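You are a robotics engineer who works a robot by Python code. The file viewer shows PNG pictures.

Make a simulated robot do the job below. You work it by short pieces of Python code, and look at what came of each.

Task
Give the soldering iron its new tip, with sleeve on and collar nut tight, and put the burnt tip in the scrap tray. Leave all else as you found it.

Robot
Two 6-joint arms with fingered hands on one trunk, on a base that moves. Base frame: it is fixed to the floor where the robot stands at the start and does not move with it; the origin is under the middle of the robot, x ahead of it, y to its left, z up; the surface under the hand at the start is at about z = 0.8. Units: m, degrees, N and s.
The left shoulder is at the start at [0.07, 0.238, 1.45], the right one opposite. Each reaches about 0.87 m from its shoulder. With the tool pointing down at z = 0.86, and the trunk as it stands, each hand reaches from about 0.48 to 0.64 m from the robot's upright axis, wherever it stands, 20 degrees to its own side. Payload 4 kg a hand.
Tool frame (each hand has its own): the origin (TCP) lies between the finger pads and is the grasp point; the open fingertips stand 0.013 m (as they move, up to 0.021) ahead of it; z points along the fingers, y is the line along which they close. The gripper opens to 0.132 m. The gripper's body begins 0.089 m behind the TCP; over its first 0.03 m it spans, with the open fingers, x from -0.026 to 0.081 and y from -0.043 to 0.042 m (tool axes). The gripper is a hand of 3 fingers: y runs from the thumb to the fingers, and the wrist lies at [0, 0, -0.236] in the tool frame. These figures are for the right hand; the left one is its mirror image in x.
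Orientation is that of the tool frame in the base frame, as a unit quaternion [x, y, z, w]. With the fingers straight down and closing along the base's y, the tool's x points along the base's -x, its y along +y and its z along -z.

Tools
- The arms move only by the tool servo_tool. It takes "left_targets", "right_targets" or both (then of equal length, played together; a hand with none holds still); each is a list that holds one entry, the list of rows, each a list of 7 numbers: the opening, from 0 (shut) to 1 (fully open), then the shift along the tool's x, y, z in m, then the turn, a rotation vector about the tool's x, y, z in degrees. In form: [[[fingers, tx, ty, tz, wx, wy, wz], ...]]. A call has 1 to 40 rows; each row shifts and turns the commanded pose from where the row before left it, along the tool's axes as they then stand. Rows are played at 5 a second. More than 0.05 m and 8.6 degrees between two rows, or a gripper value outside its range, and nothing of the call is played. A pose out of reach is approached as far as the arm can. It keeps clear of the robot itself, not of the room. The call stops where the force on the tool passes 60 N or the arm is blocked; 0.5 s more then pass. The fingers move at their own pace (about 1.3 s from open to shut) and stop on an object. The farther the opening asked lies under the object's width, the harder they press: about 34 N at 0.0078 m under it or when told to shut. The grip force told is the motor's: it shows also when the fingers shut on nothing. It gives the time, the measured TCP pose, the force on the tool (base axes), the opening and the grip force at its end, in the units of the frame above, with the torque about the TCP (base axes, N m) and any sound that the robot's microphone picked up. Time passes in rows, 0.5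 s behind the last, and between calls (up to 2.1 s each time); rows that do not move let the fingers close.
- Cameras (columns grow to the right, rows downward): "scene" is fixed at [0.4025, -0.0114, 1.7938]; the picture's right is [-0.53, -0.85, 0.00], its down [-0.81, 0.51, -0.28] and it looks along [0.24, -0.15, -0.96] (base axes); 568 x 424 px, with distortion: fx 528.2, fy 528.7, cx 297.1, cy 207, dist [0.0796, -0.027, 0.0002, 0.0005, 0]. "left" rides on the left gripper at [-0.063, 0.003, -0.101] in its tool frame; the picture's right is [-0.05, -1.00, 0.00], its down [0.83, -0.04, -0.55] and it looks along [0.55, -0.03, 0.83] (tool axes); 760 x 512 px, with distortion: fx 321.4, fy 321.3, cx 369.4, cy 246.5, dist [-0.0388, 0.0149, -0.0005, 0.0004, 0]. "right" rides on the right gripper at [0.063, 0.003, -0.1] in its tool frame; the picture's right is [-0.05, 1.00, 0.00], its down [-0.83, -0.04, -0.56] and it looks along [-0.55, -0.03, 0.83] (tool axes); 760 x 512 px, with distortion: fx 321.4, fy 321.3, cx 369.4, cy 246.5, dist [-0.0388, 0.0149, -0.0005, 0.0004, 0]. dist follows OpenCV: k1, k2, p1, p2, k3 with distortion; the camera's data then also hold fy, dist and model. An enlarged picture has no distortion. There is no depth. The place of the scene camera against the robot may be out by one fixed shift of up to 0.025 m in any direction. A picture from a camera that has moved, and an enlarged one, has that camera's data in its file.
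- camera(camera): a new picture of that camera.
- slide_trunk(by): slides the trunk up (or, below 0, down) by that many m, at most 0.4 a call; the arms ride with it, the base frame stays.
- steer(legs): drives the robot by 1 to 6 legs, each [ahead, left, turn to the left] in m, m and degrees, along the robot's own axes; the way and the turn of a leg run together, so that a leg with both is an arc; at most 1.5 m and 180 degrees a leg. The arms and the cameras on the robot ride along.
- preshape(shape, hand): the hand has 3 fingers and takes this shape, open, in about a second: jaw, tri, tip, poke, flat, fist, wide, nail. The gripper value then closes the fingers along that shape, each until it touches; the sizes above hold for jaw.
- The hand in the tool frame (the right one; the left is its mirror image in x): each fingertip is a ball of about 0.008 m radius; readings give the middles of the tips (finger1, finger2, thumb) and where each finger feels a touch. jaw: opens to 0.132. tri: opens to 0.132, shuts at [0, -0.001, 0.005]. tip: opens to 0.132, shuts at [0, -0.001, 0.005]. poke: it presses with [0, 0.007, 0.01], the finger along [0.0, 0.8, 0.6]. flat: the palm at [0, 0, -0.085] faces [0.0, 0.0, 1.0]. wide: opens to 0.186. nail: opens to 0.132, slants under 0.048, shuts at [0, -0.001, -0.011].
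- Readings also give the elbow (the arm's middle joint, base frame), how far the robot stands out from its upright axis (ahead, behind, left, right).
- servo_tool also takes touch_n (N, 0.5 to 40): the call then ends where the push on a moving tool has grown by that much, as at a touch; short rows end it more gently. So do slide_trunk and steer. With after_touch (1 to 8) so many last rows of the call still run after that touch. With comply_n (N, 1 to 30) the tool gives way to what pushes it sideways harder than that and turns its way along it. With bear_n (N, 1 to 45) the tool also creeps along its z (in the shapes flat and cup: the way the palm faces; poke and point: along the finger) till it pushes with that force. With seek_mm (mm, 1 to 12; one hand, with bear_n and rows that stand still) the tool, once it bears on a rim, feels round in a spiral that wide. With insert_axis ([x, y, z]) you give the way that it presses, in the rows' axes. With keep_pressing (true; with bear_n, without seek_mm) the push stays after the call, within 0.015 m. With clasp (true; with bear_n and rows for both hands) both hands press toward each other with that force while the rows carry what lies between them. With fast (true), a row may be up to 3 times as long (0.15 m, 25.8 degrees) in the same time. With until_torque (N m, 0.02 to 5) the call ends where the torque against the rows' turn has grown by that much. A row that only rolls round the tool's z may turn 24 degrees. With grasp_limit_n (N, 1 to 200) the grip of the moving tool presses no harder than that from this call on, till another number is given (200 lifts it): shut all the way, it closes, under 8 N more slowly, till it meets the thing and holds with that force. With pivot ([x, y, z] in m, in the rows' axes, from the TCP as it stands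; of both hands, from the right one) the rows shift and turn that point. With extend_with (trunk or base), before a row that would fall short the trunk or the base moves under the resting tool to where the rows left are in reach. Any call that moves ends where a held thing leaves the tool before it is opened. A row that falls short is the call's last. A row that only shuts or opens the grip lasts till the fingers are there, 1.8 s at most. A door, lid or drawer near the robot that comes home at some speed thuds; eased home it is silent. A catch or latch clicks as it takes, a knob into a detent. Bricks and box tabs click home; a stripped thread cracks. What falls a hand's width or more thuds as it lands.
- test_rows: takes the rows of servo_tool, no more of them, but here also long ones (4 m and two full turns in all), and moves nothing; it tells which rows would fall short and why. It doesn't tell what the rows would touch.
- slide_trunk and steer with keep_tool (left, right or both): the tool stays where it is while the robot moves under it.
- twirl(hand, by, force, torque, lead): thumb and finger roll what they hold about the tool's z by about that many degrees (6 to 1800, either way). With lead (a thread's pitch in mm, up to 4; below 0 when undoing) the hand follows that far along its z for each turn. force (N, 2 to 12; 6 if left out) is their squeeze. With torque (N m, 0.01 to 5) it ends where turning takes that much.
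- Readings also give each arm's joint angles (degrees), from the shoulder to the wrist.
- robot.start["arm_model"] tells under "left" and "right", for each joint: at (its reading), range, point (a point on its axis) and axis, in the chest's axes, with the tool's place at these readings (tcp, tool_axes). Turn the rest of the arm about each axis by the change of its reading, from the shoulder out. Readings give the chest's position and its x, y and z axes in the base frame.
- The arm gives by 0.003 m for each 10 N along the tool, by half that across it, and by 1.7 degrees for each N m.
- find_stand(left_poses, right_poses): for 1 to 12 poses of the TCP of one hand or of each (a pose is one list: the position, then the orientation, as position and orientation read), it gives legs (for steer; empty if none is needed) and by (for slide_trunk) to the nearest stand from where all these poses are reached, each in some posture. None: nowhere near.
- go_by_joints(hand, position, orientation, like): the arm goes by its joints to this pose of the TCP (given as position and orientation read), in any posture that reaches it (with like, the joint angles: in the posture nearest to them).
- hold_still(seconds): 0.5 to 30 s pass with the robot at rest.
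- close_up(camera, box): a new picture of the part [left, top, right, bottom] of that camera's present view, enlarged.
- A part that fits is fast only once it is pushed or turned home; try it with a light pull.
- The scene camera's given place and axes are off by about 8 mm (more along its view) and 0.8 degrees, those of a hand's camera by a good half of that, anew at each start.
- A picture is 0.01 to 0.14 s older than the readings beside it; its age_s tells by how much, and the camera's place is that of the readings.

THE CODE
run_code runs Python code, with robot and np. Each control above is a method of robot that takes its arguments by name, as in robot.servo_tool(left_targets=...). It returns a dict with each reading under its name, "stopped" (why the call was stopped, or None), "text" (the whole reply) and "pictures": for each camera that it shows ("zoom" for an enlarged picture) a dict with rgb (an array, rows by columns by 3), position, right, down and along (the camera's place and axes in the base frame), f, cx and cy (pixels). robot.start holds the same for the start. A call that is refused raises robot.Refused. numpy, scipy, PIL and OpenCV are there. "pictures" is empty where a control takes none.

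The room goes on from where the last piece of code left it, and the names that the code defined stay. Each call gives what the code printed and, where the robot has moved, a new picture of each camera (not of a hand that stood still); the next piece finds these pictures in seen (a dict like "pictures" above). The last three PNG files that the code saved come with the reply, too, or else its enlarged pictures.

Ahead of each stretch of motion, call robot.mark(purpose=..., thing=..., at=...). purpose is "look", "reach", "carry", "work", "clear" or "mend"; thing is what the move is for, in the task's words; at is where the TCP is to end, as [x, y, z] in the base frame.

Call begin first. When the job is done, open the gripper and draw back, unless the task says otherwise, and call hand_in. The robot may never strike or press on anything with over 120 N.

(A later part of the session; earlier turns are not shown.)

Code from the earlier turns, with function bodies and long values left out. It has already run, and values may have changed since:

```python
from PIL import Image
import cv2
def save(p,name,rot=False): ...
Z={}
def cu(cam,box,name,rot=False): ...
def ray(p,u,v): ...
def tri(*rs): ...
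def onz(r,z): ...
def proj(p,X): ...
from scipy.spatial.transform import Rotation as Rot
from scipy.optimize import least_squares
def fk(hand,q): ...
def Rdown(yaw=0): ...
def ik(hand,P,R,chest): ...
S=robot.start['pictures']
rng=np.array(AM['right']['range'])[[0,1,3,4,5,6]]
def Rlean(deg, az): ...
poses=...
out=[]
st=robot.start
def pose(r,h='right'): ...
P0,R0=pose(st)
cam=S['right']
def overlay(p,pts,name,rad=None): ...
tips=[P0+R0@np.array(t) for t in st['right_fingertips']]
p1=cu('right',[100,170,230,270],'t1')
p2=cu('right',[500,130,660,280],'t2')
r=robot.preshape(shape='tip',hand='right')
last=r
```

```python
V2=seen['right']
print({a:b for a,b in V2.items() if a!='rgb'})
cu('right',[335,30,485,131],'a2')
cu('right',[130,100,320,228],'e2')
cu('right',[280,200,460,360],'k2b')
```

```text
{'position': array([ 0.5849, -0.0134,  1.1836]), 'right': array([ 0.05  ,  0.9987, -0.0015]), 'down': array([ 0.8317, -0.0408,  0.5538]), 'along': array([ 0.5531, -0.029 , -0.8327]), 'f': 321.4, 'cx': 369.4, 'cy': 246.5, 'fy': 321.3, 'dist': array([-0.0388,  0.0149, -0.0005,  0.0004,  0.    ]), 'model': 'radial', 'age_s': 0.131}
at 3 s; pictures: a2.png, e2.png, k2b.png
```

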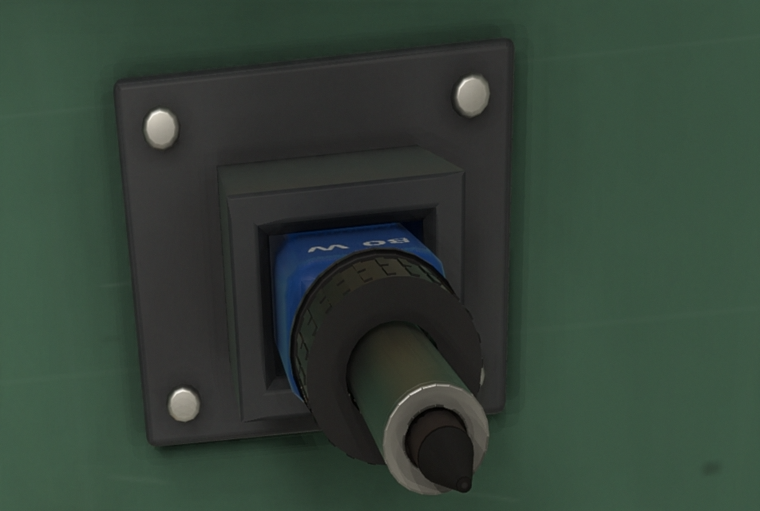

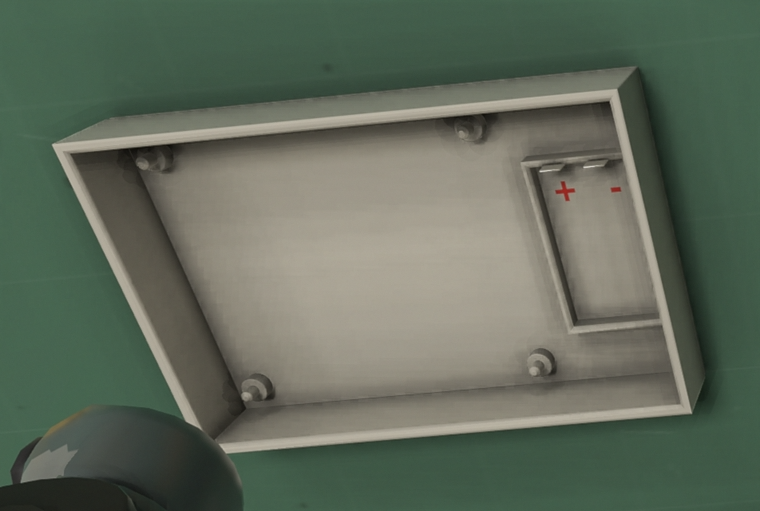

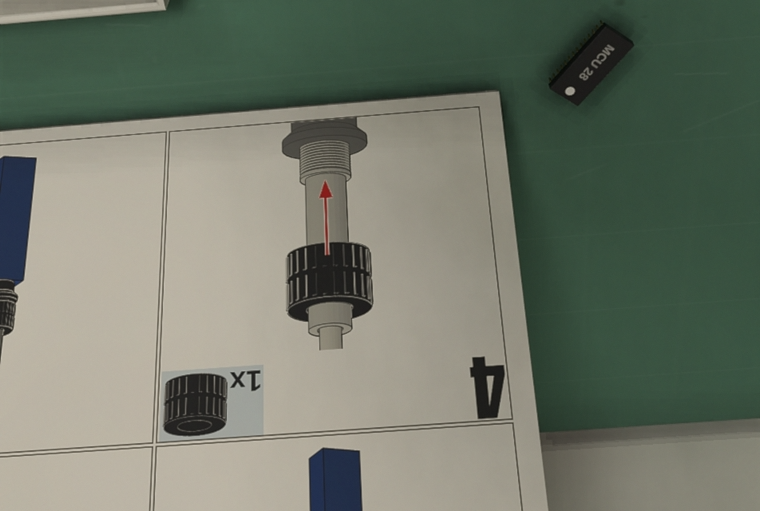

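```python
def er(u,v): return (759-u,510-v)
# picture name -> (camera, view id)
VW={'a':('right',0),'b':('right',0),'e':('right',0),'k':('right',0),'a2':('right',1),'e2':('right',1),'k2b':('right',1),'c':('left',2),'h':('left',2),'f':('scene',3),'g':('scene',3),'i':('scene',3),'j':('scene',3)}
OBS={
'sNL':[('a',333,97),('a2',472,95),('f',240,365),('h',176,283)],
'sNR':[('a',112,118),('a2',160,129),('f',410,252),('h',551,289)],
'sFR':[('a',86,299),('a2',183,404),('f',320,118)],
'hNL':[('a',408,177),('a2',464,171),('f',226,292),('h',632,233)],
'hNR':[('a',238,191),('a2',228,197),('f',343,214)],
'hFR':[('a',212,335),('a2',244,420),('f',278,117)],
'otip':[('a',703,477),('a2',465,485),('i',168,104)],
'bNL':[('e',*er(95,385)),('e2',617,89)],'bNR':[('e',*er(679,331)),('e2',52,144)],'bFL':[('e',*er(97,75)),('e2',692,413)],
'plus':[('e',*er(210,297)),('e2',565,191)],'minus':[('e',*er(158,299)),('e2',616,189)],
'k1':[('k',493,88),('k2b',479,107)],'k2':[('k',571,389),('k2b',511,419)],'k3':[('k',578,73),('k2b',570,91)],'k4':[('k',357,159),('k2b',325,181)],'k5':[('k',234,412),('k2b',154,445)],
'ntip':[('b',632,162),('c',403,345),('j',85,238)],
'peg2':[('b',341,179),('c',452,302),('j',279,149)],
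'peg3':[('b',156,194),('c',653,310),('j',448,41)],
'wFL':[('b',566,270),('c',153,157),('g',206,311)],'wNL':[('b',631,34),('c',54,386),('g',250,383)],'wNR':[('b',52,80),('c',627,408),('g',459,247)],
}
def corr(p,dt,dr):
    # dt, dr in camera axes
    M=np.array([p['right'],p['down'],p['along']]).T
    U,_,Vt=np.linalg.svd(M); M=U@Vt
    M2=M@Rot.from_rotvec(dr).as_matrix()
    q=dict(p); q['position']=p['position']+M@dt; q['right'],q['down'],q['along']=M2.T
    return q
def projf(p,X):
    d=np.asarray(X)-p['position']; zz=d@p['along']; x=d@p['right']/zz; y=d@p['down']/zz
    if 'dist' in p:
        k1,k2,p1,p2,k3=p['dist']; r2=x*x+y*y; s=1+k1*r2+k2*r2*r2
        x,y=x*s+2*p1*x*y+p2*(r2+2*x*x), y*s+p1*(r2+2*y*y)+2*p2*x*y
    return np.stack([p['cx']+p['f']*x,p['cy']+p['f']*y],-1)
def bundle(extra=None):
    names=list(OBS); cams=['right','left','scene']; views=sorted({v[1] for v in VW.values()})
    X0=np.array([tri(*[ray(Z[n],u,v) for n,u,v in OBS[k]])[0] if len(OBS[k])>1 else INIT[k] for k in names])
    nv=len(views)
    def unpack(x):
        C={c:x[6*i:6*i+6] for i,c in enumerate(cams)}; W={v:x[18+6*i:24+6*i] for i,v in enumerate(views)}
        return C,W,dict(zip(names,x[18+6*nv:].reshape(-1,3)))
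    def res(x):
        C,W,X=unpack(x); out=[]
        cp={n:corr(Z[n],C[c][:3]+W[v][:3],C[c][3:]+W[v][3:]) for n,(c,v) in VW.items()}
        for k in names:
            for n,u,v in OBS[k]: out+=list((projf(cp[n],X[k])-[u,v])/2.0)
        for c in cams:
            s=(0.012,0.012) if c=='scene' else (0.0035,0.006)
            out+=list(C[c][:3]/s[0])+list(C[c][3:]/s[1])
        for v in views: out+=list(W[v][:3]/0.0004)+list(W[v][3:]/0.0012)
        for grp in [('sNL','sNR','sFR'),('hNL','hNR','hFR'),('bNL','bNR','bFL'),('peg2','peg3'),('wFL','wNL','wNR')]:
            for g_ in grp[1:]: out.append((X[g_][2]-X[grp[0]][2])/0.0003)
        out+=list(((X['sNL']+X['sFR'])/2-(X['hNL']+X['hFR'])/2)[:2]/0.0003)
        if extra: out+=extra(C,W,X)
        return np.array(out)
    x0=np.r_[np.zeros(18+6*nv),X0.ravel()]
    s=least_squares(res,x0,x_scale=0.001,loss='soft_l1')
    cov=np.linalg.inv(s.jac.T@s.jac); sd=np.sqrt(np.diag(cov))
    C,W,X=unpack(s.x); Cs,Ws,Xs=unpack(sd)
    print('cost',s.cost,len(s.fun))
    for c in cams: print(c,(C[c][:3]*1e3).round(1),np.degrees(C[c][3:]).round(2),'sd',(Cs[c][:3]*1e3).round(1),np.degrees(Cs[c][3:]).round(2))
    return C,W,X,Xs
C,W,X,Xs=bundle()
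for k in X: print(k,X[k].round(4),(Xs[k]*1e3).round(1))
print('holder centre',(X['hNL']+X['hFR'])/2,(X['sNL']+X['sFR'])/2)
```

```text
cost 9.114771996048518 177
right [2.7 3.8 1. ] [-0.46  0.55  0.12] sd [3.6 3.8 2.9] [0.27 0.22 0.2 ]
left [2.6 1.9 2.6] [-0.16  0.18  0.01] sd [3.6 3.1 3.7] [0.28 0.24 0.24]
scene [ 0.9  4.1 -3.3] [-0.54 -0.01  0.03] sd [5.3 5.2 5.1] [0.29 0.28 0.28]
sNL [0.6053 0.0499 0.8178] [3.7 3.5 3.9]
sNR [ 0.6078 -0.012   0.8178] [3.7 3.6 3.9]
sFR [ 0.6596 -0.0098  0.8178] [3.8 3.6 3.9]
hNL [0.6135 0.0392 0.8779] [3.6 3.5 3.7]
hNR [ 0.6153 -0.0011  0.8778] [3.7 3.6 3.7]
hFR [6.512e-01 8.000e-04 8.779e-01] [3.7 3.6 3.7]
otip [0.6329 0.0199 1.0069] [3.5 3.5 3.4]
bNL [ 0.662  -0.1003  0.8364] [3.8 3.7 4. ]
bNR [ 0.6685 -0.2551  0.8364] [4.  4.1 4. ]
bFL [ 0.7573 -0.096   0.8364] [4.  3.8 4. ]
plus [ 0.6953 -0.1279  0.8109] [4.  3.8 4.4]
minus [ 0.6955 -0.1128  0.8107] [3.9 3.8 4.4]
k1 [0.8179 0.0242 0.8185] [4.5 3.8 5.1]
k2 [0.883  0.0263 0.9309] [4.7 3.8 4.3]
k3 [0.8144 0.0629 0.8147] [4.6 3.9 5.3]
k4 [ 0.8344 -0.0414  0.8441] [4.6 3.8 4.8]
k5 [ 0.8886 -0.1062  0.9317] [4.7 3.9 4.3]
ntip [0.5446 0.0344 0.8739] [3.6 3.5 3.7]
peg2 [ 0.5452 -0.0104  0.8338] [3.7 3.6 3.9]
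peg3 [ 0.5459 -0.0552  0.8338] [3.8 3.6 3.9]
wFL [0.5683 0.0594 0.8205] [3.7 3.5 3.9]
wNL [0.5197 0.0582 0.8206] [3.7 3.5 3.9]
wNR [ 0.5216 -0.0801  0.8205] [3.8 3.7 3.9]
holder centre [0.63236711 0.01999177 0.87789793] [0.6324169  0.0200216  0.81779701]
at 3 s; pictures: none, as the robot has not moved
```

```python
def cp(n):
    c,v=VW[n]; return corr(Z[n],C[c][:3]+W[v][:3],C[c][3:]+W[v][3:])
def circ(cx,cy,z,r,n=180):
    t=np.linspace(0,2*np.pi,n); return np.c_[cx+r*np.cos(t),cy+r*np.sin(t),np.full(n,z)]
def fitcirc(pairs,c0,z0,r0,fixc=True):
    def res(x):
        cc=c0 if fixc else x[2:4]; out=[]
        for p,pts in pairs:
            for u,v in pts:
                o,d=ray(p,u,v); Q=o+d*(x[0]-o[2])/d[2]; out.append(np.hypot(*(Q[:2]-cc))-x[1])
        return np.array(out)*1e3
    s=least_squares(res,[z0,r0]+([] if fixc else list(c0)),x_scale=1e-3)
    return s.x.round(4),np.abs(s.fun).max().round(2)
ax=np.array([0.6326,0.0200])
A2,A1,I_=cp('a2'),cp('a'),cp('i')
print('sleeve top',fitcirc([(A2,[(384,438),(436,384),(489,437),(437,494),(400,398)])],ax,0.98,0.006))
print('sleeve bore',fitcirc([(A2,[(405,440),(436,407),(415,415)])],ax,0.98,0.004))
print('nut top',fitcirc([(A2,[(316,368),(340,301),(398,276),(455,300),(482,360),(345,440),(380,463)])],ax,0.94,0.012))
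print('nut hole',fitcirc([(A2,[(347,372),(362,336),(395,321),(425,333)])],ax,0.94,0.007))
print('nut bottom',fitcirc([(A2,[(295,345),(320,280),(378,253),(430,270)])],ax,0.92,0.012))
def ov(p,circs,name,scale=1):
    im=p['rgb'].copy()
    for c_ in circs:
        pts=projf(p,circ(*c_)); cv2.polylines(im,[(pts*16).round().astype(np.int32)],True,(255,255,0),1,cv2.LINE_AA,4)
    Image.fromarray(im).save(name)
B_,C_=cp('b'),cp('c')
nt=X['ntip'][:2]
print('new tip base',fitcirc([(B_,[(480,170),(487,150),(500,143),(487,187)]),(C_,[(186,288),(195,268),(212,260),(195,303)])],nt,0.82,0.005))
print('new tip shoulder',fitcirc([(B_,[(546,170),(553,150),(570,141),(560,188)]),(C_,[(285,322),(295,300),(315,291),(298,336)])],nt,0.85,0.005))
print('new tip cone start',fitcirc([(B_,[(579,166),(585,151),(590,179)]),(C_,[(331,329),(340,314),(352,309),(340,343)])],nt,0.86,0.003))
for nm,im in (('a2',A2),('a',A1)):
    x=np.clip((im['rgb']/255.)**0.55*255,0,255).astype(np.uint8); Image.fromarray(x).save('g_'+nm+'.png')
```

```text
sleeve top (array([0.9852, 0.0064]), np.float64(0.3))
sleeve bore (array([0.9862, 0.004 ]), np.float64(0.24))
nut top (array([0.9435, 0.012 ]), np.float64(0.79))
nut hole (array([0.941 , 0.0064]), np.float64(0.16))
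nut bottom (array([0.9194, 0.0125]), np.float64(0.11))
new tip base (array([0.8208, 0.0048]), np.float64(0.44))
new tip shoulder (array([0.8499, 0.0046]), np.float64(0.31))
new tip cone start (array([0.8602, 0.0033]), np.float64(0.26))
at 3 s; pictures: g_a2.png, g_a.png
```

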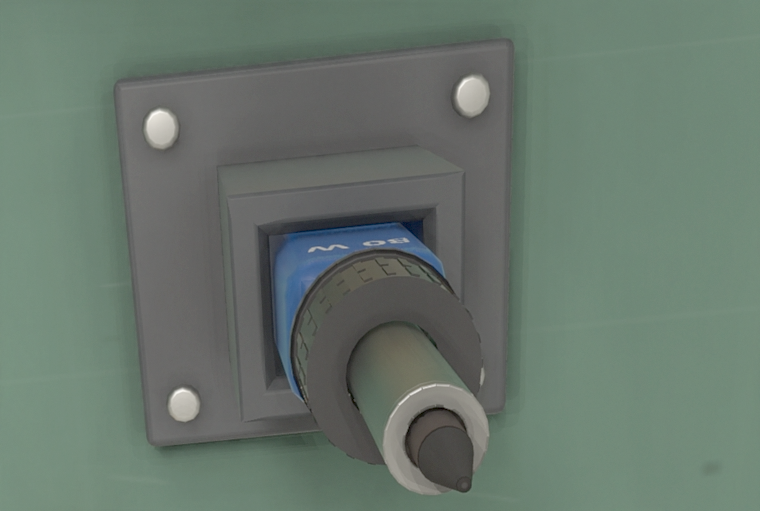

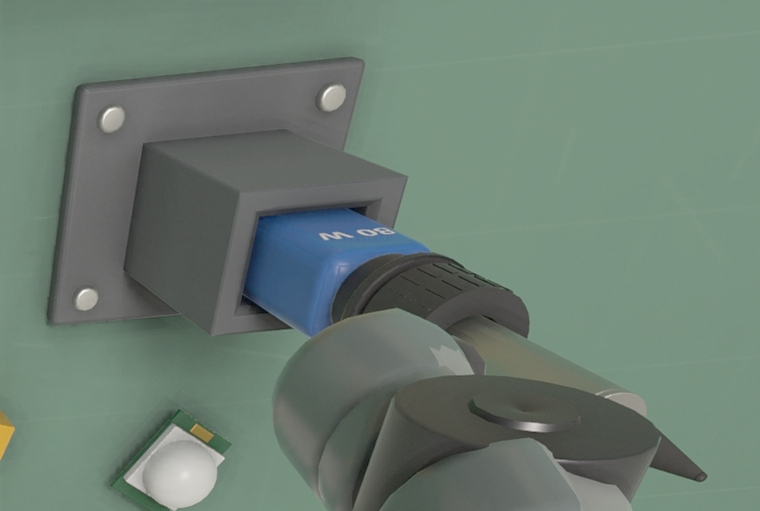

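```python
ST={'P':None,'R':None,'g':1.0}
def sync(r):
    global last; last=r; ST['P'],ST['R']=pose(r)
sync(last)
def brief(r):
    keep=('right_position','right_orientation','right_wrist_force','right_wrist_torque','right_width','right_finger_force','right_fingertips','right_joint')
    print('stopped:',r['stopped'])
    for l in r['text'].split('\n'):
        if l.startswith('left_') or l.startswith(('trunk travel','robot x','stands out','chest','right_elbow','right_shape')): continue
        print(' ',l)
def plan(way,g=None,R=None,v=0.12,w=35,n=None,blend=0.015,gspan=(0,1),rspan=(0,1)):
    """rows through waypoints (base frame), rounded corners, eased ends"""
    P0,R0=ST['P'],ST['R']; R1=R0 if R is None else R
    pts=[P0]+[np.array(p,float) for p in way]
    dense=[pts[0]]
    for i in range(1,len(pts)-1):
        a_,b_,c_=pts[i-1],pts[i],pts[i+1]
        bl=blend[i-1] if isinstance(blend,(list,tuple)) else blend
        d1=min(bl,0.5*np.linalg.norm(b_-a_)); d2=min(bl,0.5*np.linalg.norm(c_-b_))
        s_=b_+(a_-b_)/np.linalg.norm(a_-b_)*d1; e_=b_+(c_-b_)/np.linalg.norm(c_-b_)*d2
        for t in np.linspace(0,1,12): dense.append((1-t)**2*s_+2*t*(1-t)*b_+t*t*e_)
    dense.append(pts[-1]); dense=np.array(dense)
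    s=np.r_[0,np.cumsum(np.linalg.norm(np.diff(dense,axis=0),axis=1)+1e-9)]
    rv=Rot.from_matrix(R1@R0.T).as_rotvec(); ang=np.degrees(np.linalg.norm(rv))
    if n is None: n=int(max(2,np.ceil(1.3*s[-1]/(v*0.2)),np.ceil(1.3*ang/(rspan[1]-rspan[0])/(w*0.2))))
    u=np.arange(1,n+1)/n; e=0.55*u+0.45*(3*u*u-2*u**3)
    g0=ST['g']; g1=g0 if g is None else g
    rows=[];Pp,Rp=P0,R0
    for f_ in e:
        P=np.array([np.interp(f_*s[-1],s,dense[:,k]) for k in range(3)])
        fr=np.clip((f_-rspan[0])/(rspan[1]-rspan[0]),0,1); fg=np.clip((f_-gspan[0])/(gspan[1]-gspan[0]),0,1)
        Rr=Rot.from_rotvec(rv*fr).as_matrix()@R0
        rows.append([float(g0+(g1-g0)*fg),*map(float,Rp.T@(P-Pp)),*map(float,np.degrees(Rot.from_matrix(Rp.T@Rr).as_rotvec()))])
        Pp,Rp=P,Rr
    return rows,Pp,Rp,g1
def move(way,g=None,R=None,v=0.12,w=35,n=None,blend=0.015,gspan=(0,1),rspan=(0,1),tail=0,quiet=False,**kw):
    rows,P,Rr,g1=plan(way,g,R,v,w,n,blend,gspan,rspan)
    rows+= [[g1,0,0,0,0,0,0]]*tail
    r=robot.servo_tool(right_targets=[rows],**kw)
    global last; last=r
    ST['g']=g1
    if r['stopped'] or 'bear_n' in kw or 'comply_n' in kw: sync(r)
    else: ST['P'],ST['R']=P,Rr
    if not quiet: brief(r)
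    Pm,Rm=pose(r); print('  err mm',((Pm-P)*1e3).round(1),'deg',np.degrees(Rot.from_matrix(Rm@Rr.T).as_rotvec()).round(2))
    return r
r=move([(0.6326,0.020,1.025)],g=0.36,R=Rdown(0),n=6)
```

```text
stopped: None
  clock: 5.3
  right_position: [0.632, 0.0191, 1.0272]
  right_orientation: [-0.001, 1.0, 0.0, -0.001]
  right_wrist_force: [0.1, 0.5, 0.6]
  right_wrist_torque: [0.01, 0.01, 0.01]
  right_width: 0.0447
  right_finger_force: 0.0
  right_fingertips: [[0.0115, 0.0285, 0.0056], [-0.0121, 0.0297, 0.0052], [-0.0002, -0.0302, 0.0025]]
  right_joint angles: [34.2, -13.4, 0.0, 71.1, -11.5, -105.7, -85.6]
  right joints allow a turn about the tool's z of: [250.0, -80.0]
  err mm [-0.6 -0.9  2.2] deg [0.   0.11 0.11]
at 5 s; pictures: scene, right
```

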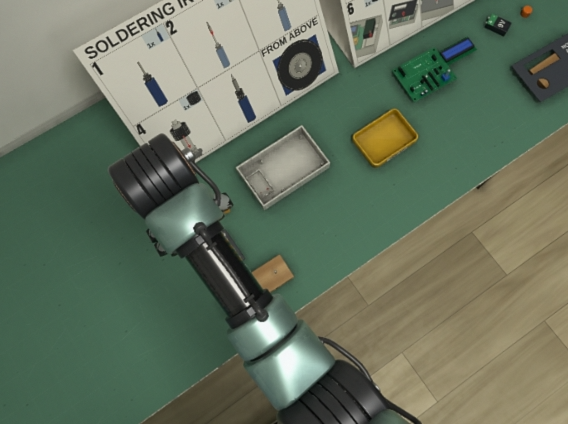

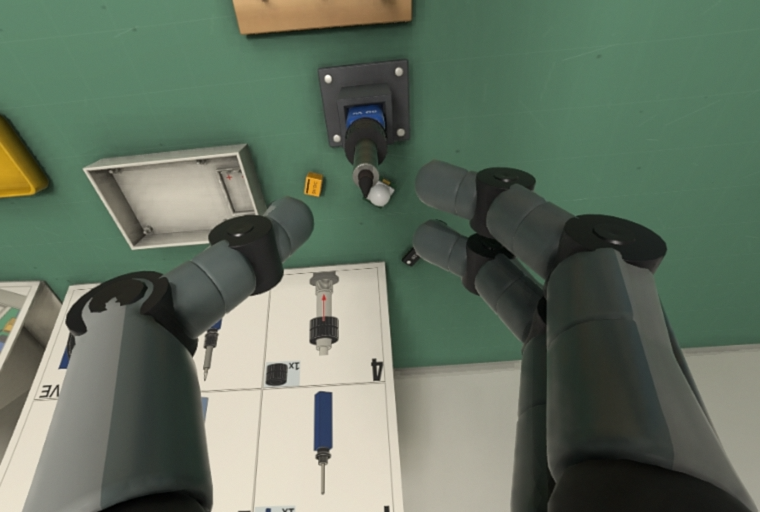

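```python
rr=robot.camera(camera='right'); print(rr['text'][:600])
cu('right',[295,50,445,151],'a3')
cu('right',[260,140,480,288],'t3')
cu('right',[280,240,460,390],'k3b')
Z['e3']=robot.close_up(camera='right',box=[70,130,280,271])['pictures']['zoom']
R3=last
for n in ('a3','t3'): print({a:b for a,b in Z[n].items() if a!='rgb'})
```

```text
taken
{'position': array([0.5701, 0.0228, 1.1275]), 'right': array([ 0.05  ,  0.9987, -0.0015]), 'down': array([ 0.8318, -0.0408,  0.5536]), 'along': array([ 0.5529, -0.0289, -0.8327]), 'f': 1588.3, 'cx': 377.3, 'cy': 984.5, 'age_s': 0.139}
{'position': array([0.5701, 0.0228, 1.1275]), 'right': array([ 0.05  ,  0.9987, -0.0015]), 'down': array([ 0.8318, -0.0408,  0.5536]), 'along': array([ 0.5529, -0.0289, -0.8327]), 'f': 1101.4, 'cx': 378.0, 'cy': 367.8, 'age_s': 0.139}
at 5 s; pictures: a3.png, t3.png, k3b.png
```

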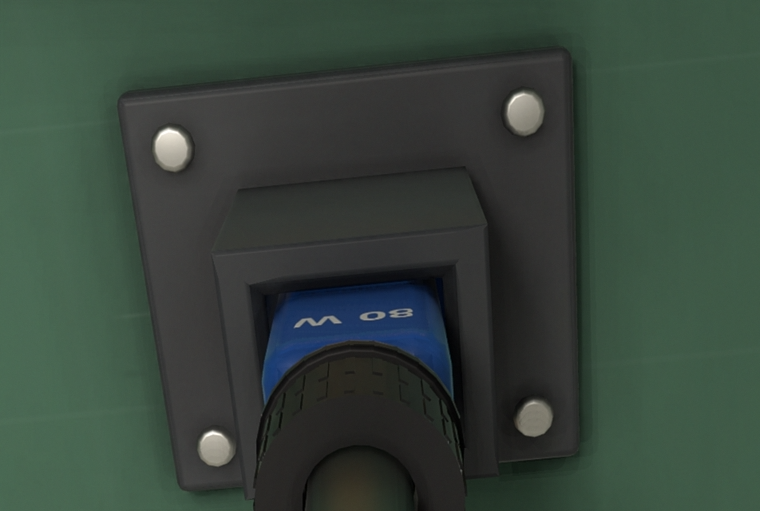

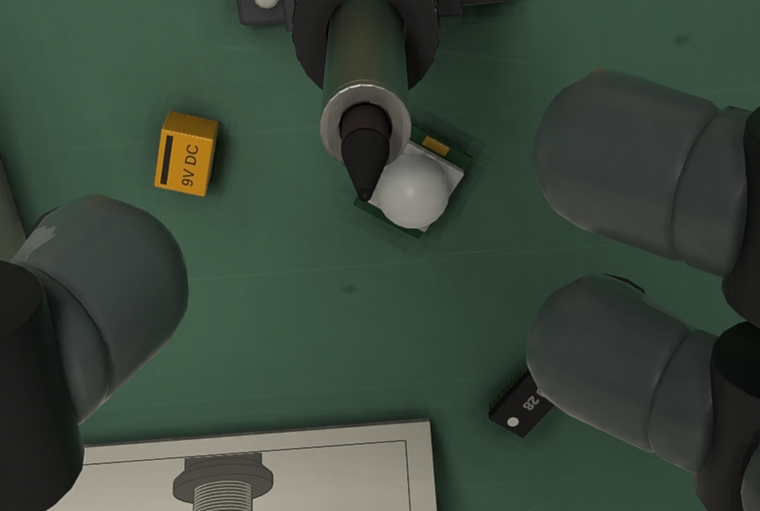

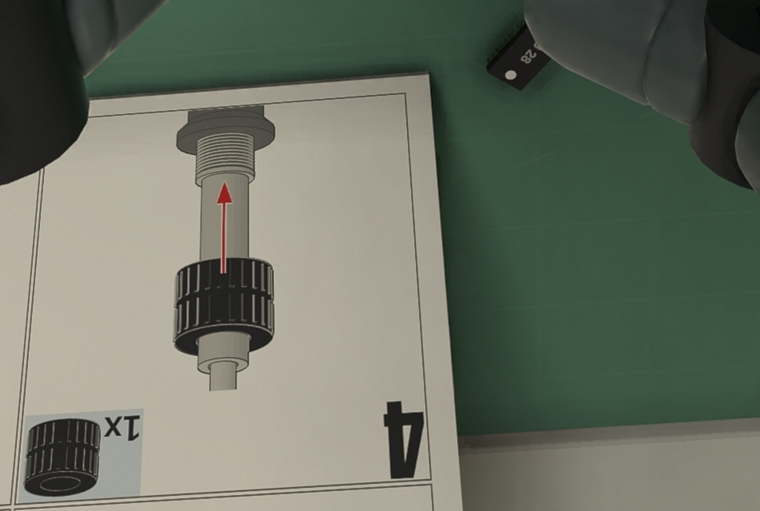

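```python
VW.update({'a3':('right',4),'t3':('right',4),'k3b':('right',4)})
for k,o in {'sNL':('a3',524,112),'sNR':('a3',172,148),'sFR':('a3',215,447),'hNL':('a3',486,225),'hNR':('a3',213,254),'otip':('t3',365,197),'k1':('k3b',405,93),'k2':('k3b',431,479),'k3':('k3b',511,75),'k4':('k3b',224,181)}.items(): OBS[k].append(o)
OBS['sFL']=[('a3',533,416),('f',152,228)]
# nominal camera in tool frame
camT=R0.T@(S['right']['position']-P0); camM=R0.T@np.array([S['right']['right'],S['right']['down'],S['right']['along']]).T
def intool(p):
    q=dict(p); q['position']=camT.copy(); q['right'],q['down'],q['along']=camM.T; return q
FT=[('t3',np.array(R3['right_fingertips'][0]),[(534,152),(545,110),(570,83),(604,70),(540,190),(563,220)]),
    ('t3',np.array(R3['right_fingertips'][1]),[(527,340),(540,305),(565,283),(595,275),(532,378),(550,403)]),
    ('t3',np.array(R3['right_fingertips'][2]),[(188,285),(182,250),(160,220),(130,203),(97,195),(184,315),(165,345)]),
    ('t1',np.array(st['right_fingertips'][2]),[(330,162),(400,168),(460,198),(495,235),(508,290),(270,188)]),
    ('t2',np.array(st['right_fingertips'][0]),[(285,170),(290,135),(315,105),(350,83),(395,75)]),
    ('t2',np.array(st['right_fingertips'][1]),[(230,345),(240,315),(265,293),(310,282)])]
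def tipres(Cr,rad,ft=FT):
    out=[]
    for n,c_,pts in ft:
        p=corr(intool(Z[n]),Cr[:3],Cr[3:])
        for u,v in pts:
            o,d=ray(p,u,v); out.append(np.linalg.norm(np.cross(c_-o,d))-rad)
    return np.array(out)
C,W,X,Xs=bundle()
for ft in (FT,FT[:3],FT[3:]):
    s=least_squares(lambda x:tipres(np.r_[x[:3],C['right'][3:]],x[3],ft)*1e3,[0,0,0,0.008],x_scale=1e-3)
    print((s.x*1e3).round(2),'tool',(camM@s.x[:3]*1e3).round(2),s.fun.round(1))
print('bundle tool',(camM@C['right'][:3]*1e3).round(2))
for k in ('otip','ntip','peg2','peg3'): print(k,X[k].round(4))
print('holder centre',(X['hNL']+X['hFR'])/2,(X['sNL']+X['sFR'])/2)
```

```text
code11:57: RuntimeWarning: invalid value encountered in sqrt
  cov=np.linalg.inv(s.jac.T@s.jac); sd=np.sqrt(np.diag(cov))
cost 32.25281322094345 207
right [1.6 3.9 0.9] [-0.44  0.41  0.01] sd [3.  4.1 2.9] [0.24 0.19 0.19]
left [0.9 1.5 3.5] [-0.19  0.18 -0.09] sd [2.9 3.  4.1] [0.27 0.24 0.24]
scene [ 7.1 -2.5 -7.6] [-0.88 -0.33 -0.35] sd [5.6 5.1 5.1] [0.27 0.31 0.28]
[-0.02  0.23 11.73 11.67] tool [-6.69 -0.38  9.63] [ 0.4  0.4 -0.2 -1.4  0.  -1.   2.   2.1  1.4  0.1  1.1 -0.2  0.6  1.3
  1.4  0.9  0.4 -0.2 -1.5  0.1  0.5  0.4  0.1 -1.  -1.2 -0.6 -0.1 -0.6
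 -1.2 -2.4 -0.6  0.1 -0.  -1. ]
[ 0.32  2.97 -1.26 10.19] tool [-1.79  0.23 -2.7 ] [-0.4 -0.1 -0.2 -0.7 -0.5 -0.9  1.   0.5 -0.3 -1.4  1.1  0.7 -0.   0.5
  0.6  0.5  0.6 -0.2 -0.7]
[-0.12  1.84  9.04  9.63] tool [-6.53 -0.47  6.51] [ 0.9  0.8  0.5  0.2 -0.6  0.4  0.2  0.3 -0.2 -0.7 -1.5 -0.1  0.3  0.1
 -0.6]
bundle tool [-3.89  1.43 -1.4 ]
otip [0.6332 0.0196 1.0048]
ntip [0.5439 0.0339 0.8704]
peg2 [ 0.5446 -0.0112  0.8297]
peg3 [ 0.5454 -0.0564  0.8298]
holder centre [0.63258746 0.01956489 0.87436546] [0.63258431 0.01951074 0.81351623]
at 5 s; pictures: none, as the robot has not moved
```

```python
robot.mark(purpose='reach',thing='collar nut',at=[0.6332,0.0203,0.935])
r=move([(0.6334,0.0205,0.935)],g=0.33,n=7)
cu('right',[270,120,470,255],'a4')
```

```text
stopped: None
  clock: 7.1
  right_position: [0.6334, 0.0204, 0.9372]
  right_orientation: [-0.001, 1.0, -0.001, -0.002]
  right_wrist_force: [0.6, -0.7, -0.5]
  right_wrist_torque: [0.0, -0.01, 0.0]
  right_width: 0.0438
  right_finger_force: 0.1
  right_fingertips: [[0.0122, 0.0297, 0.0057], [-0.0125, 0.0297, 0.0047], [0.0, -0.0307, 0.0042]]
  right_joint angles: [33.5, -11.7, 0.0, 56.0, -9.7, -90.1, -83.5]
  right joints allow a turn about the tool's z of: [250.0, -80.0]
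  err mm [ 0.  -0.1  2.2] deg [-0.11  0.23  0.11]
at 7 s; pictures: scene, right, a4.png
```

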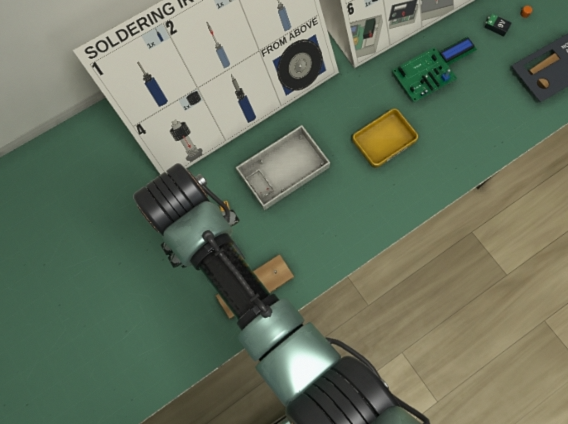

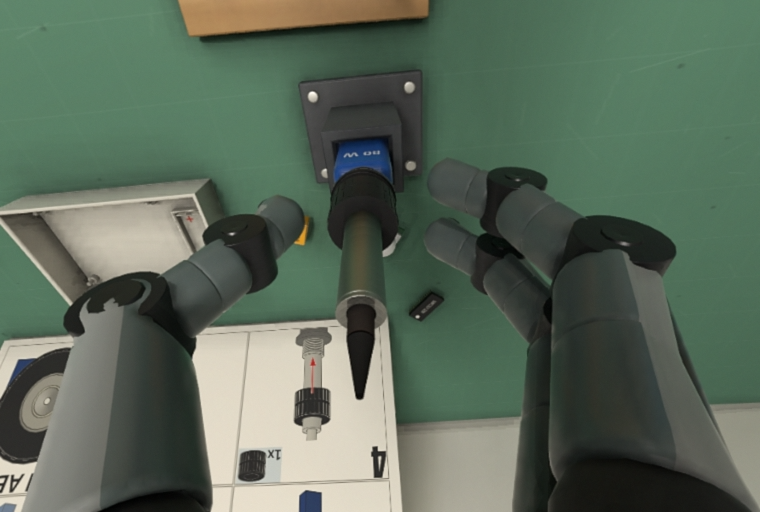

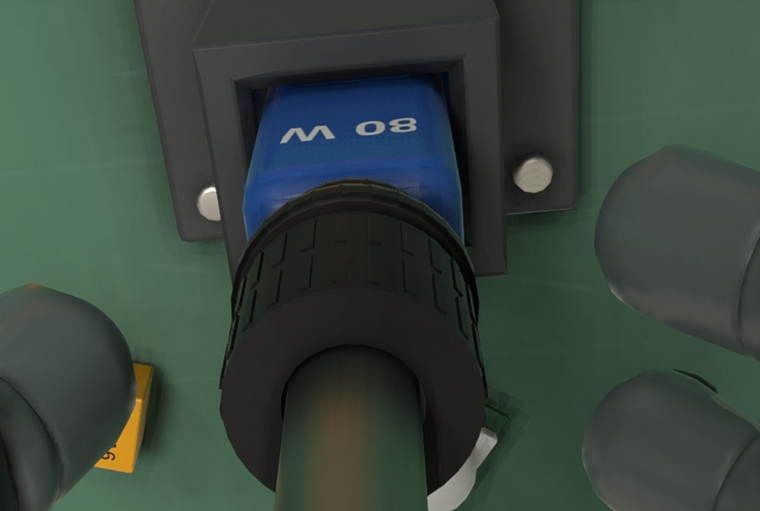

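```python
print({a:b for a,b in Z['a4'].items() if a!='rgb'})
cu('right',[280,55,440,163],'a4b')
cu('right',[270,280,460,408],'a4c')
robot.mark(purpose='work',thing='collar nut',at=[0.6334,0.0204,0.935])
def grip(g,lim=None,n=1,**kw):
    if lim is not None: kw['grasp_limit_n']=lim
    r=robot.servo_tool(right_targets=[[[g,0,0,0,0,0,0]]*n],**kw); ST['g']=g
    global last; last=r; brief(r); return r
r=grip(0.0,lim=5)
cu('right',[270,120,470,255],'a5')
```

```text
{'position': array([0.5713, 0.023 , 1.0381]), 'right': array([ 0.0496,  0.9988, -0.0017]), 'down': array([ 0.8319, -0.0404,  0.5534]), 'along': array([ 0.5527, -0.0288, -0.8329]), 'f': 1205.5, 'cx': 377.8, 'cy': 478.7, 'age_s': 0.116}
stopped: None
  clock: 8.8
  right_position: [0.6331, 0.0204, 0.9376]
  right_orientation: [-0.001, 1.0, 0.0, -0.001]
  right_wrist_force: [-0.8, 0.6, -0.7]
  right_mean force: [-0.02, 0.11, 0.13]
  right_wrist_torque: [-0.02, -0.02, 0.03]
  right_width: 0.0161
  right_finger_force: 2.9
  right_fingertips: [[0.0119, 0.0124, 0.0058], [-0.0125, 0.0152, 0.0043], [-0.0002, -0.0211, 0.004]]
  right_touch: [[0.0064, 0.0072, 0.0059], [-0.0091, 0.009, 0.0054], [-0.0037, -0.0139, 0.0033]]
  right_joint angles: [33.4, -11.7, 0.0, 56.3, -9.7, -90.2, -83.6]
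  right joints allow a turn about the tool's z of: [250.0, -80.0]
at 9 s; pictures: scene, right, a4b.png, a4c.png, a5.png
```

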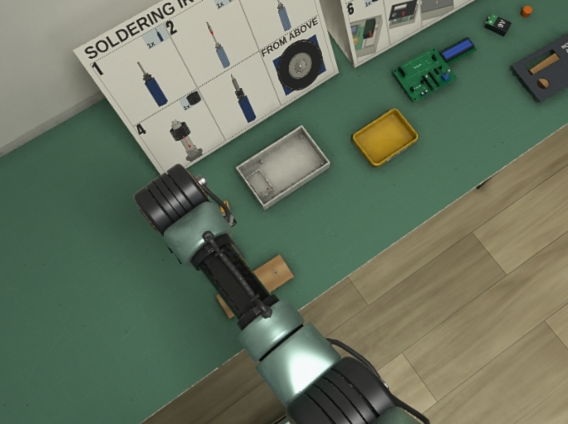

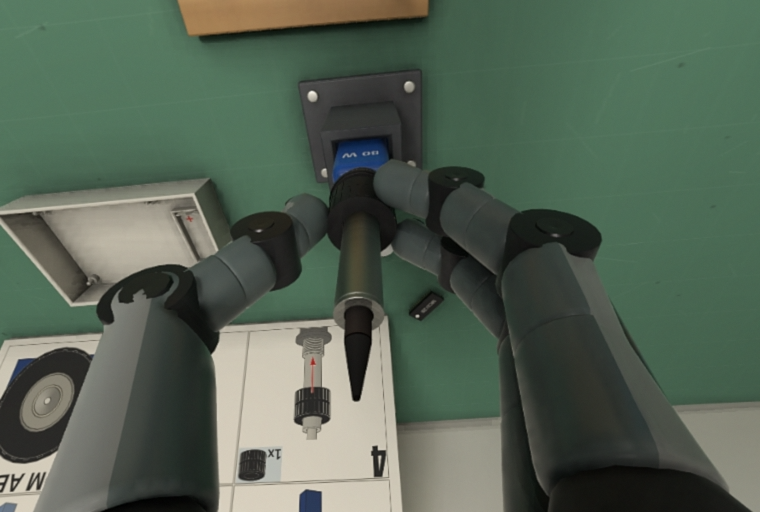

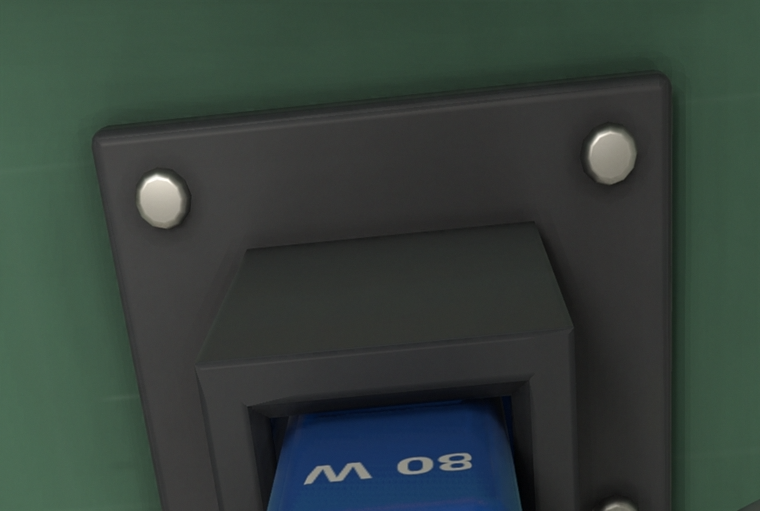

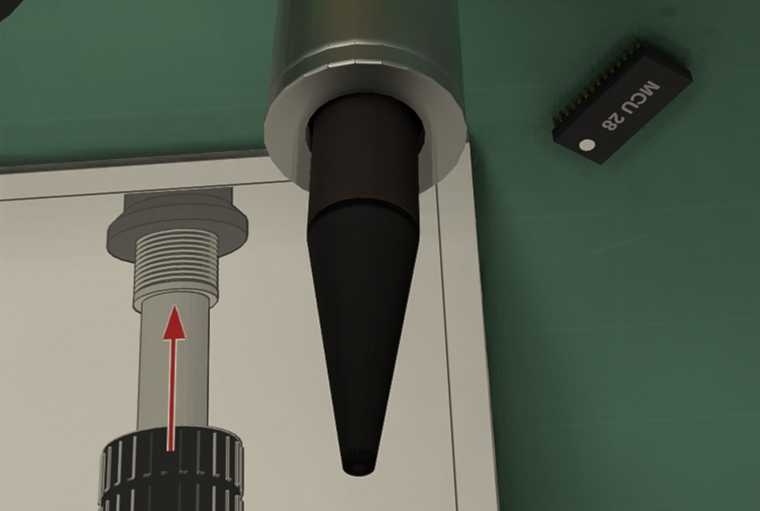

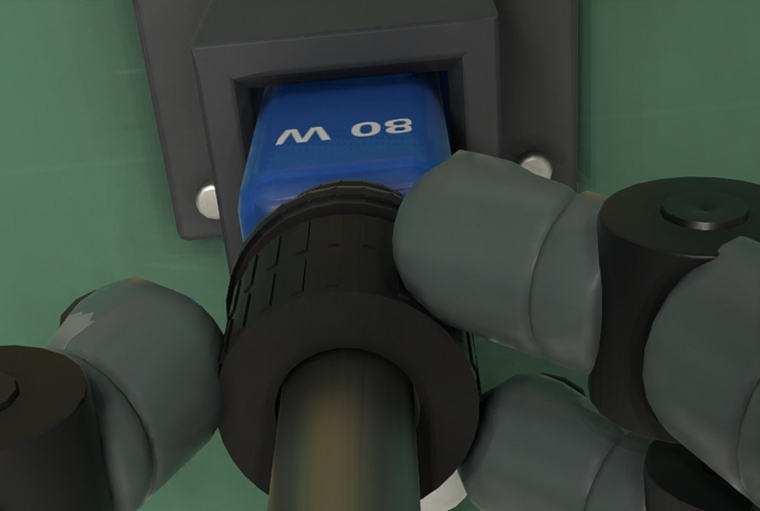

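```python
VW.update({'a4':('right',5),'a4b':('right',5),'a4c':('right',5)})
for k,o in {'sNL':('a4b',611,154),'sNR':('a4b',162,200),'hNL':('a4b',574,328),'hNR':('a4b',196,367),'otip':('a4c',358,467),'k3':('a4c',587,145),'k4':('a4c',174,304),'sFL':('a4',533,174)}.items(): OBS[k].append(o)
def extra(C,W,X):
    return [(X['otip'][0]-0.6351)/0.0005,(X['otip'][1]-0.0195)/0.0005,(X['sFL'][2]-X['sNL'][2])/0.0003]
C,W,X,Xs=bundle(extra)
print('bundle tool',(camM@C['right'][:3]*1e3).round(2))
for k in ('otip','ntip','peg2','peg3','wFL','sNL','plus','k3'): print(k,X[k].round(4))
print('holder centre',(X['hNL']+X['hFR'])/2,(X['sNL']+X['sFR'])/2)
for v in W: print(v,(W[v][:3]*1e3).round(1),np.degrees(W[v][3:]).round(2))
A4,A4c=cp('a4'),cp('a4c'); ax=X['otip'][:2]
print('nut top',fitcirc([(A4,[(220,395),(240,335),(290,297),(350,284),(420,300),(470,350),(486,400),(250,470),(460,470)])],ax,0.94,0.012))
print('nut hole',fitcirc([(A4,[(281,405),(300,365),(352,345),(405,365),(426,410)])],ax,0.94,0.007))
print('nut bottom',fitcirc([(A4,[(240,290),(280,232),(350,210),(420,228),(465,285)])],ax,0.92,0.012))
print('flange top',fitcirc([(A4,[(233,285),(275,222),(350,199),(425,218),(475,285)])],ax,0.92,0.012))
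print('sleeve top',fitcirc([(A4c,[(264,135),(295,85),(362,63),(435,83),(466,135),(295,183),(440,180)])],ax,0.98,0.0064))
print('sleeve bore',fitcirc([(A4c,[(306,135),(325,103),(365,92),(405,103),(425,135)])],ax,0.98,0.004))
print('cone start',fitcirc([(A4c,[(307,235),(325,207),(363,198),(400,207),(419,235)])],ax,0.99,0.0033))
```

```text
cost 16.833891808710277 232
right [1.1 5.5 1. ] [-0.55  0.48  0.05] sd [0.7 1.9 2.6] [0.2  0.15 0.18]
left [0.9 0.5 2.2] [-0.08  0.22 -0.05] sd [1.7 2.1 2.8] [0.24 0.23 0.23]
scene [ 0.2  2.9 -7.7] [-0.48  0.05 -0.04] sd [3.4 3.4 4.6] [0.23 0.22 0.25]
bundle tool [-5.19  0.86 -2.18]
otip [0.6351 0.0195 1.0055]
ntip [0.5461 0.0339 0.8711]
peg2 [ 0.5468 -0.0113  0.8305]
peg3 [ 0.5476 -0.0565  0.8305]
wFL [0.5701 0.059  0.8172]
sNL [0.6074 0.0494 0.8144]
plus [ 0.6985 -0.1301  0.808 ]
k3 [0.8185 0.0627 0.8122]
holder centre [0.63469978 0.01944769 0.87524586] [0.63480983 0.0193746  0.81442744]
0 [-0.1 -0.2 -0.1] [-0.01 -0.   -0.06]
1 [1.  0.  0.4] [0.01 0.07 0.06]
2 [0. 0. 0.] [-0.    0.01 -0.  ]
3 [ 0.  0. -0.] [-0.  0. -0.]
4 [-0.4  0.8 -0.1] [-0.09 -0.02  0.01]
5 [ 0.  -0.2 -0.1] [ 0.04 -0.01 -0.01]
nut top (array([0.9409, 0.0127]), np.float64(0.3))
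nut hole (array([0.9415, 0.0069]), np.float64(0.08))
nut bottom (array([0.9228, 0.0126]), np.float64(0.26))
flange top (array([0.922 , 0.0135]), np.float64(0.2))
sleeve top (array([0.9836, 0.0063]), np.float64(0.11))
sleeve bore (array([0.9834, 0.0038]), np.float64(0.01))
cone start (array([0.9914, 0.0033]), np.float64(0.03))
at 9 s; pictures: none, as the robot has not moved
```

```python
ST['P']=np.array([0.6333,0.0204,0.9370])
ST['g']=0.17
robot.mark(purpose='work',thing='collar nut',at=[0.6351,0.0195,0.937])
r=move([(0.6351,0.0195,0.937)],g=0.2,n=2,grasp_limit_n=200)
r=robot.twirl(hand='right',by=-360,force=8,lead=-1.5); brief(r); sync(r)
cu('right',[270,120,470,255],'a6')
print(Z['a6']['position'])
```

```text
stopped: None
  clock: 10.1
  right_position: [0.635, 0.0184, 0.9371]
  right_orientation: [-0.001, 1.0, -0.001, -0.001]
  right_wrist_force: [0.6, -0.6, 0.2]
  right_wrist_torque: [0.03, 0.02, 0.0]
  right_width: 0.0257
  right_finger_force: 0.0
  right_fingertips: [[0.0116, 0.0206, 0.006], [-0.0123, 0.0214, 0.0048], [0.0004, -0.0223, 0.0039]]
  right_joint angles: [33.8, -11.5, 0.0, 55.5, -9.6, -89.8, -83.5]
  right joints allow a turn about the tool's z of: [250.0, -80.0]
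  err mm [-0.1 -1.1  0.1] deg [-0.11  0.11  0.11]
stopped: None
  clock: 50.5
  right_position: [0.6367, 0.0184, 0.9406]
  right_orientation: [0.004, 1.0, 0.003, -0.003]
  right_wrist_force: [-0.2, -0.2, -0.1]
  right_mean force: [-0.37, 0.03, -0.24]
  right_wrist_torque: [-0.03, -0.02, 0.0]
  right_width: 0.0201
  right_finger_force: 0.2
  right_fingertips: [[0.0119, 0.0164, 0.0058], [-0.0129, 0.0172, 0.0047], [-0.0006, -0.0197, 0.0042]]
  right_touch: [[0.0061, 0.0109, 0.0061], -, [0.001, -0.0105, 0.0033]]
  right_joint angles: [34.3, -11.4, 0.0, 55.3, -9.0, -90.3, -83.1]
  fingers rolled: -360.0
  strokes: 4
[0.5745 0.023  1.0412]
at 51 s; pictures: scene, right, a6.png
```

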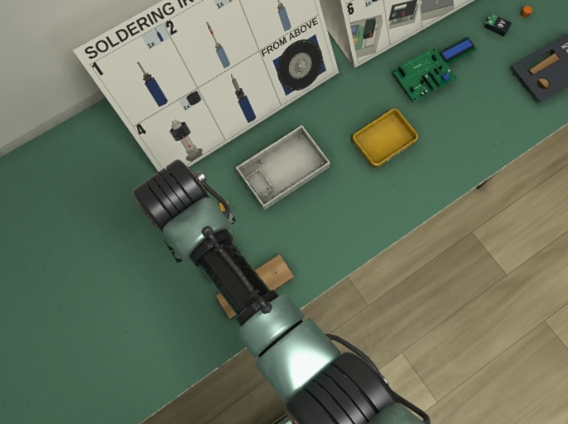

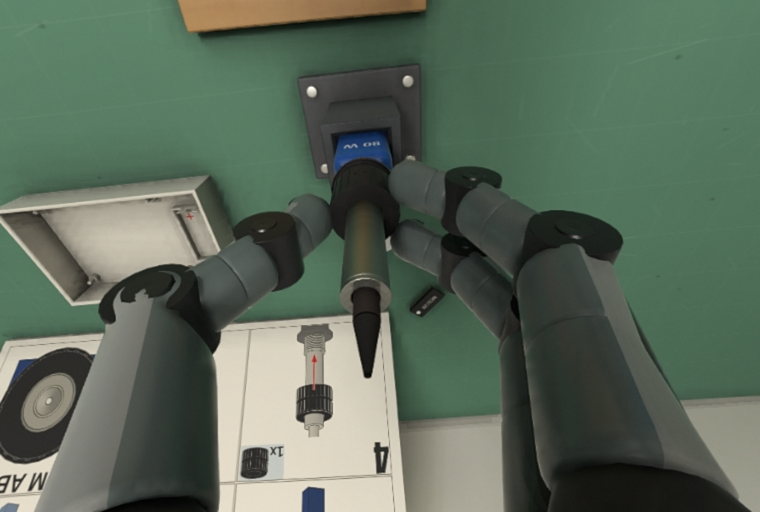

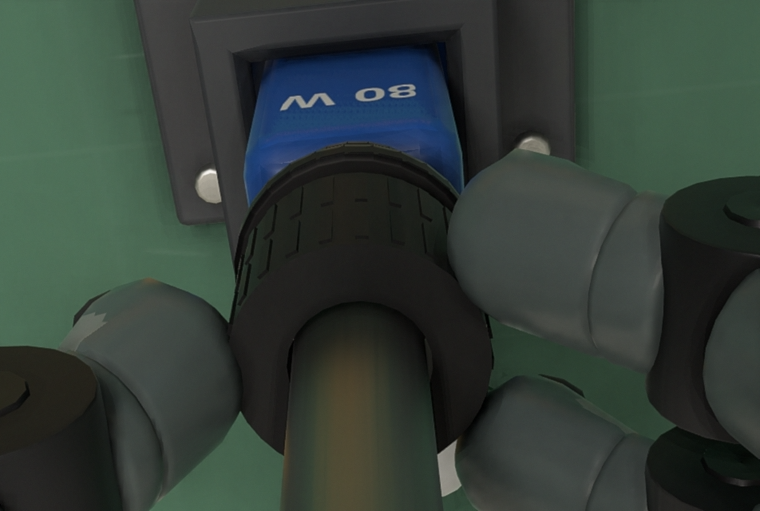

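```python
print(last['text'][-600:])
def cr(p): return corr(p,C['right'][:3],C['right'][3:])
def fitz(p,pts,r,z0=0.94):
    def res(x):
        out=[]
        for u,v in pts:
            o,d=ray(p,u,v); Q=o+d*(x[2]-o[2])/d[2]; out.append(np.hypot(*(Q[:2]-x[:2]))-r)
        return np.array(out)*1e3
    o,d=ray(p,*np.mean(pts,0)); Q=o+d*(z0-o[2])/d[2]
    s=least_squares(res,Q,x_scale=1e-3); return s.x.round(4),np.abs(s.fun).max().round(2)
cu('right',[320,140,410,201],'n6')
cu('right',[270,270,460,398],'c6')
def gam(n,gm=0.5):
    x=np.clip((Z[n]['rgb']/255.)**gm*255*1.2,0,255).astype(np.uint8); Image.fromarray(x).save('g_'+n+'.png')
gam('a6'); gam('a4')
```

```text
ight_finger_force: 0.2
right_shape: tip
right_fingertips: [[0.0119, 0.0164, 0.0058], [-0.0129, 0.0172, 0.0047], [-0.0006, -0.0197, 0.0042]]
right_touch: [[0.0061, 0.0109, 0.0061], -, [0.001, -0.0105, 0.0033]]
right_joint angles: [34.3, -11.4, 0.0, 55.3, -9.0, -90.3, -83.1]
right_elbow: [0.3211, -0.0266, 1.2086]
trunk travel left (down, up): [-0.895, 0.045]
robot x, y, heading: [0.0493, 0.1509, 0.0]
stands out: [0.631, 0.261, 0.385, 0.302]
chest position: [0.0534, 0.1516, 1.4482]
chest axes: [[1.0, 0.0015, -0.003], [-0.0015, 1.0, -0.0005], [0.003, 0.0005, 1.0]]
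fingers rolled: -360.0
strokes: 4
at 51 s; pictures: c6.png, g_a6.png, g_a4.png
```

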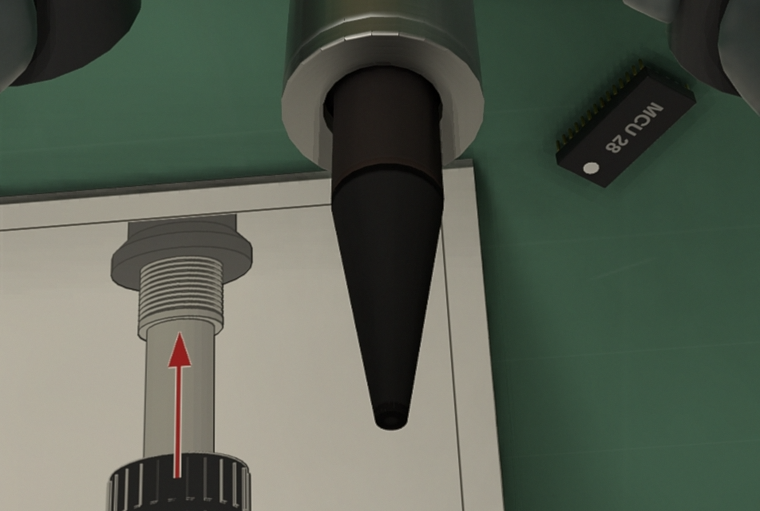

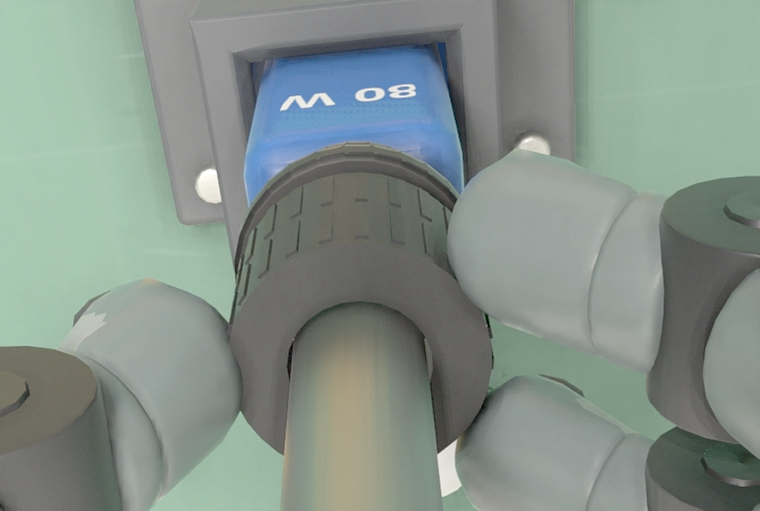

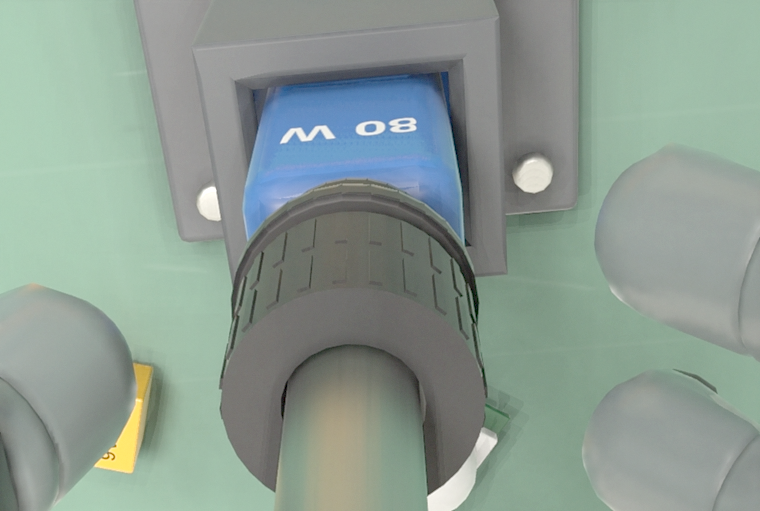

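```python
def zon(p,u,v,ax,r):
    # height at which pixel ray meets the cylinder (near side)
    o,d=ray(p,u,v); a_=d[0]**2+d[1]**2; b_=2*((o[:2]-ax)@d[:2]); c_=((o[:2]-ax)**2).sum()-r*r
    t=(-b_-np.sqrt(max(b_*b_-4*a_*c_,0)))/(2*a_); return (o+t*d)[2]
def axfrom(p,u,v,z,r):
    o,d=ray(p,u,v); Q=o+d*(z-o[2])/d[2]; h=d[:2]/np.linalg.norm(d[:2]); return Q[:2]+r*h
for n,(fl,nb,ntp) in {'a4':((350,199),(350,210),(352,345)),'a6':((358,156),(358,172),(358,302))}.items():
    p=cr(Z[n]); a_=axfrom(p,*fl,0.922,0.0135); print(n,a_.round(4),zon(p,*nb,a_,0.0126),zon(p,*ntp,a_,0.0069))
robot.mark(purpose='work',thing='collar nut',at=[0.6355,0.019,0.944])
r=robot.twirl(hand='right',by=-720,force=8,lead=-1.5); brief(r); sync(r)
cu('right',[270,120,470,255],'a7'); gam('a7')
```

```text
a4 [0.6354 0.0184] 0.9227115946838085 0.9412294125213478
a6 [0.6345 0.0202] 0.9242244467876142 0.9426339851695562
stopped: it has come off its thread and is still held
  clock: 107.3
  right_position: [0.6356, 0.017, 0.9477]
  right_orientation: [-0.002, 1.0, 0.003, -0.007]
  right_wrist_force: [0.2, 0.3, -2.5]
  right_wrist_torque: [-0.02, -0.01, 0.0]
  right_width: 0.0133
  right_finger_force: 7.5
  right_fingertips: [[0.0117, 0.0151, 0.0049], [-0.0122, 0.0148, 0.0052], [-0.0002, -0.0174, 0.0036]]
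  right_touch: [[0.0086, 0.0099, 0.0055], [-0.0062, 0.0108, 0.0063], [-0.0001, -0.0096, 0.0035]]
  right_joint angles: [34.6, -11.3, 0.0, 56.4, -8.9, -92.1, -83.9]
  fingers rolled: -720.0
  strokes: 5
  stopped: it has come off its thread and is still held
at 107 s; pictures: scene, right, a7.png, g_a7.png
```

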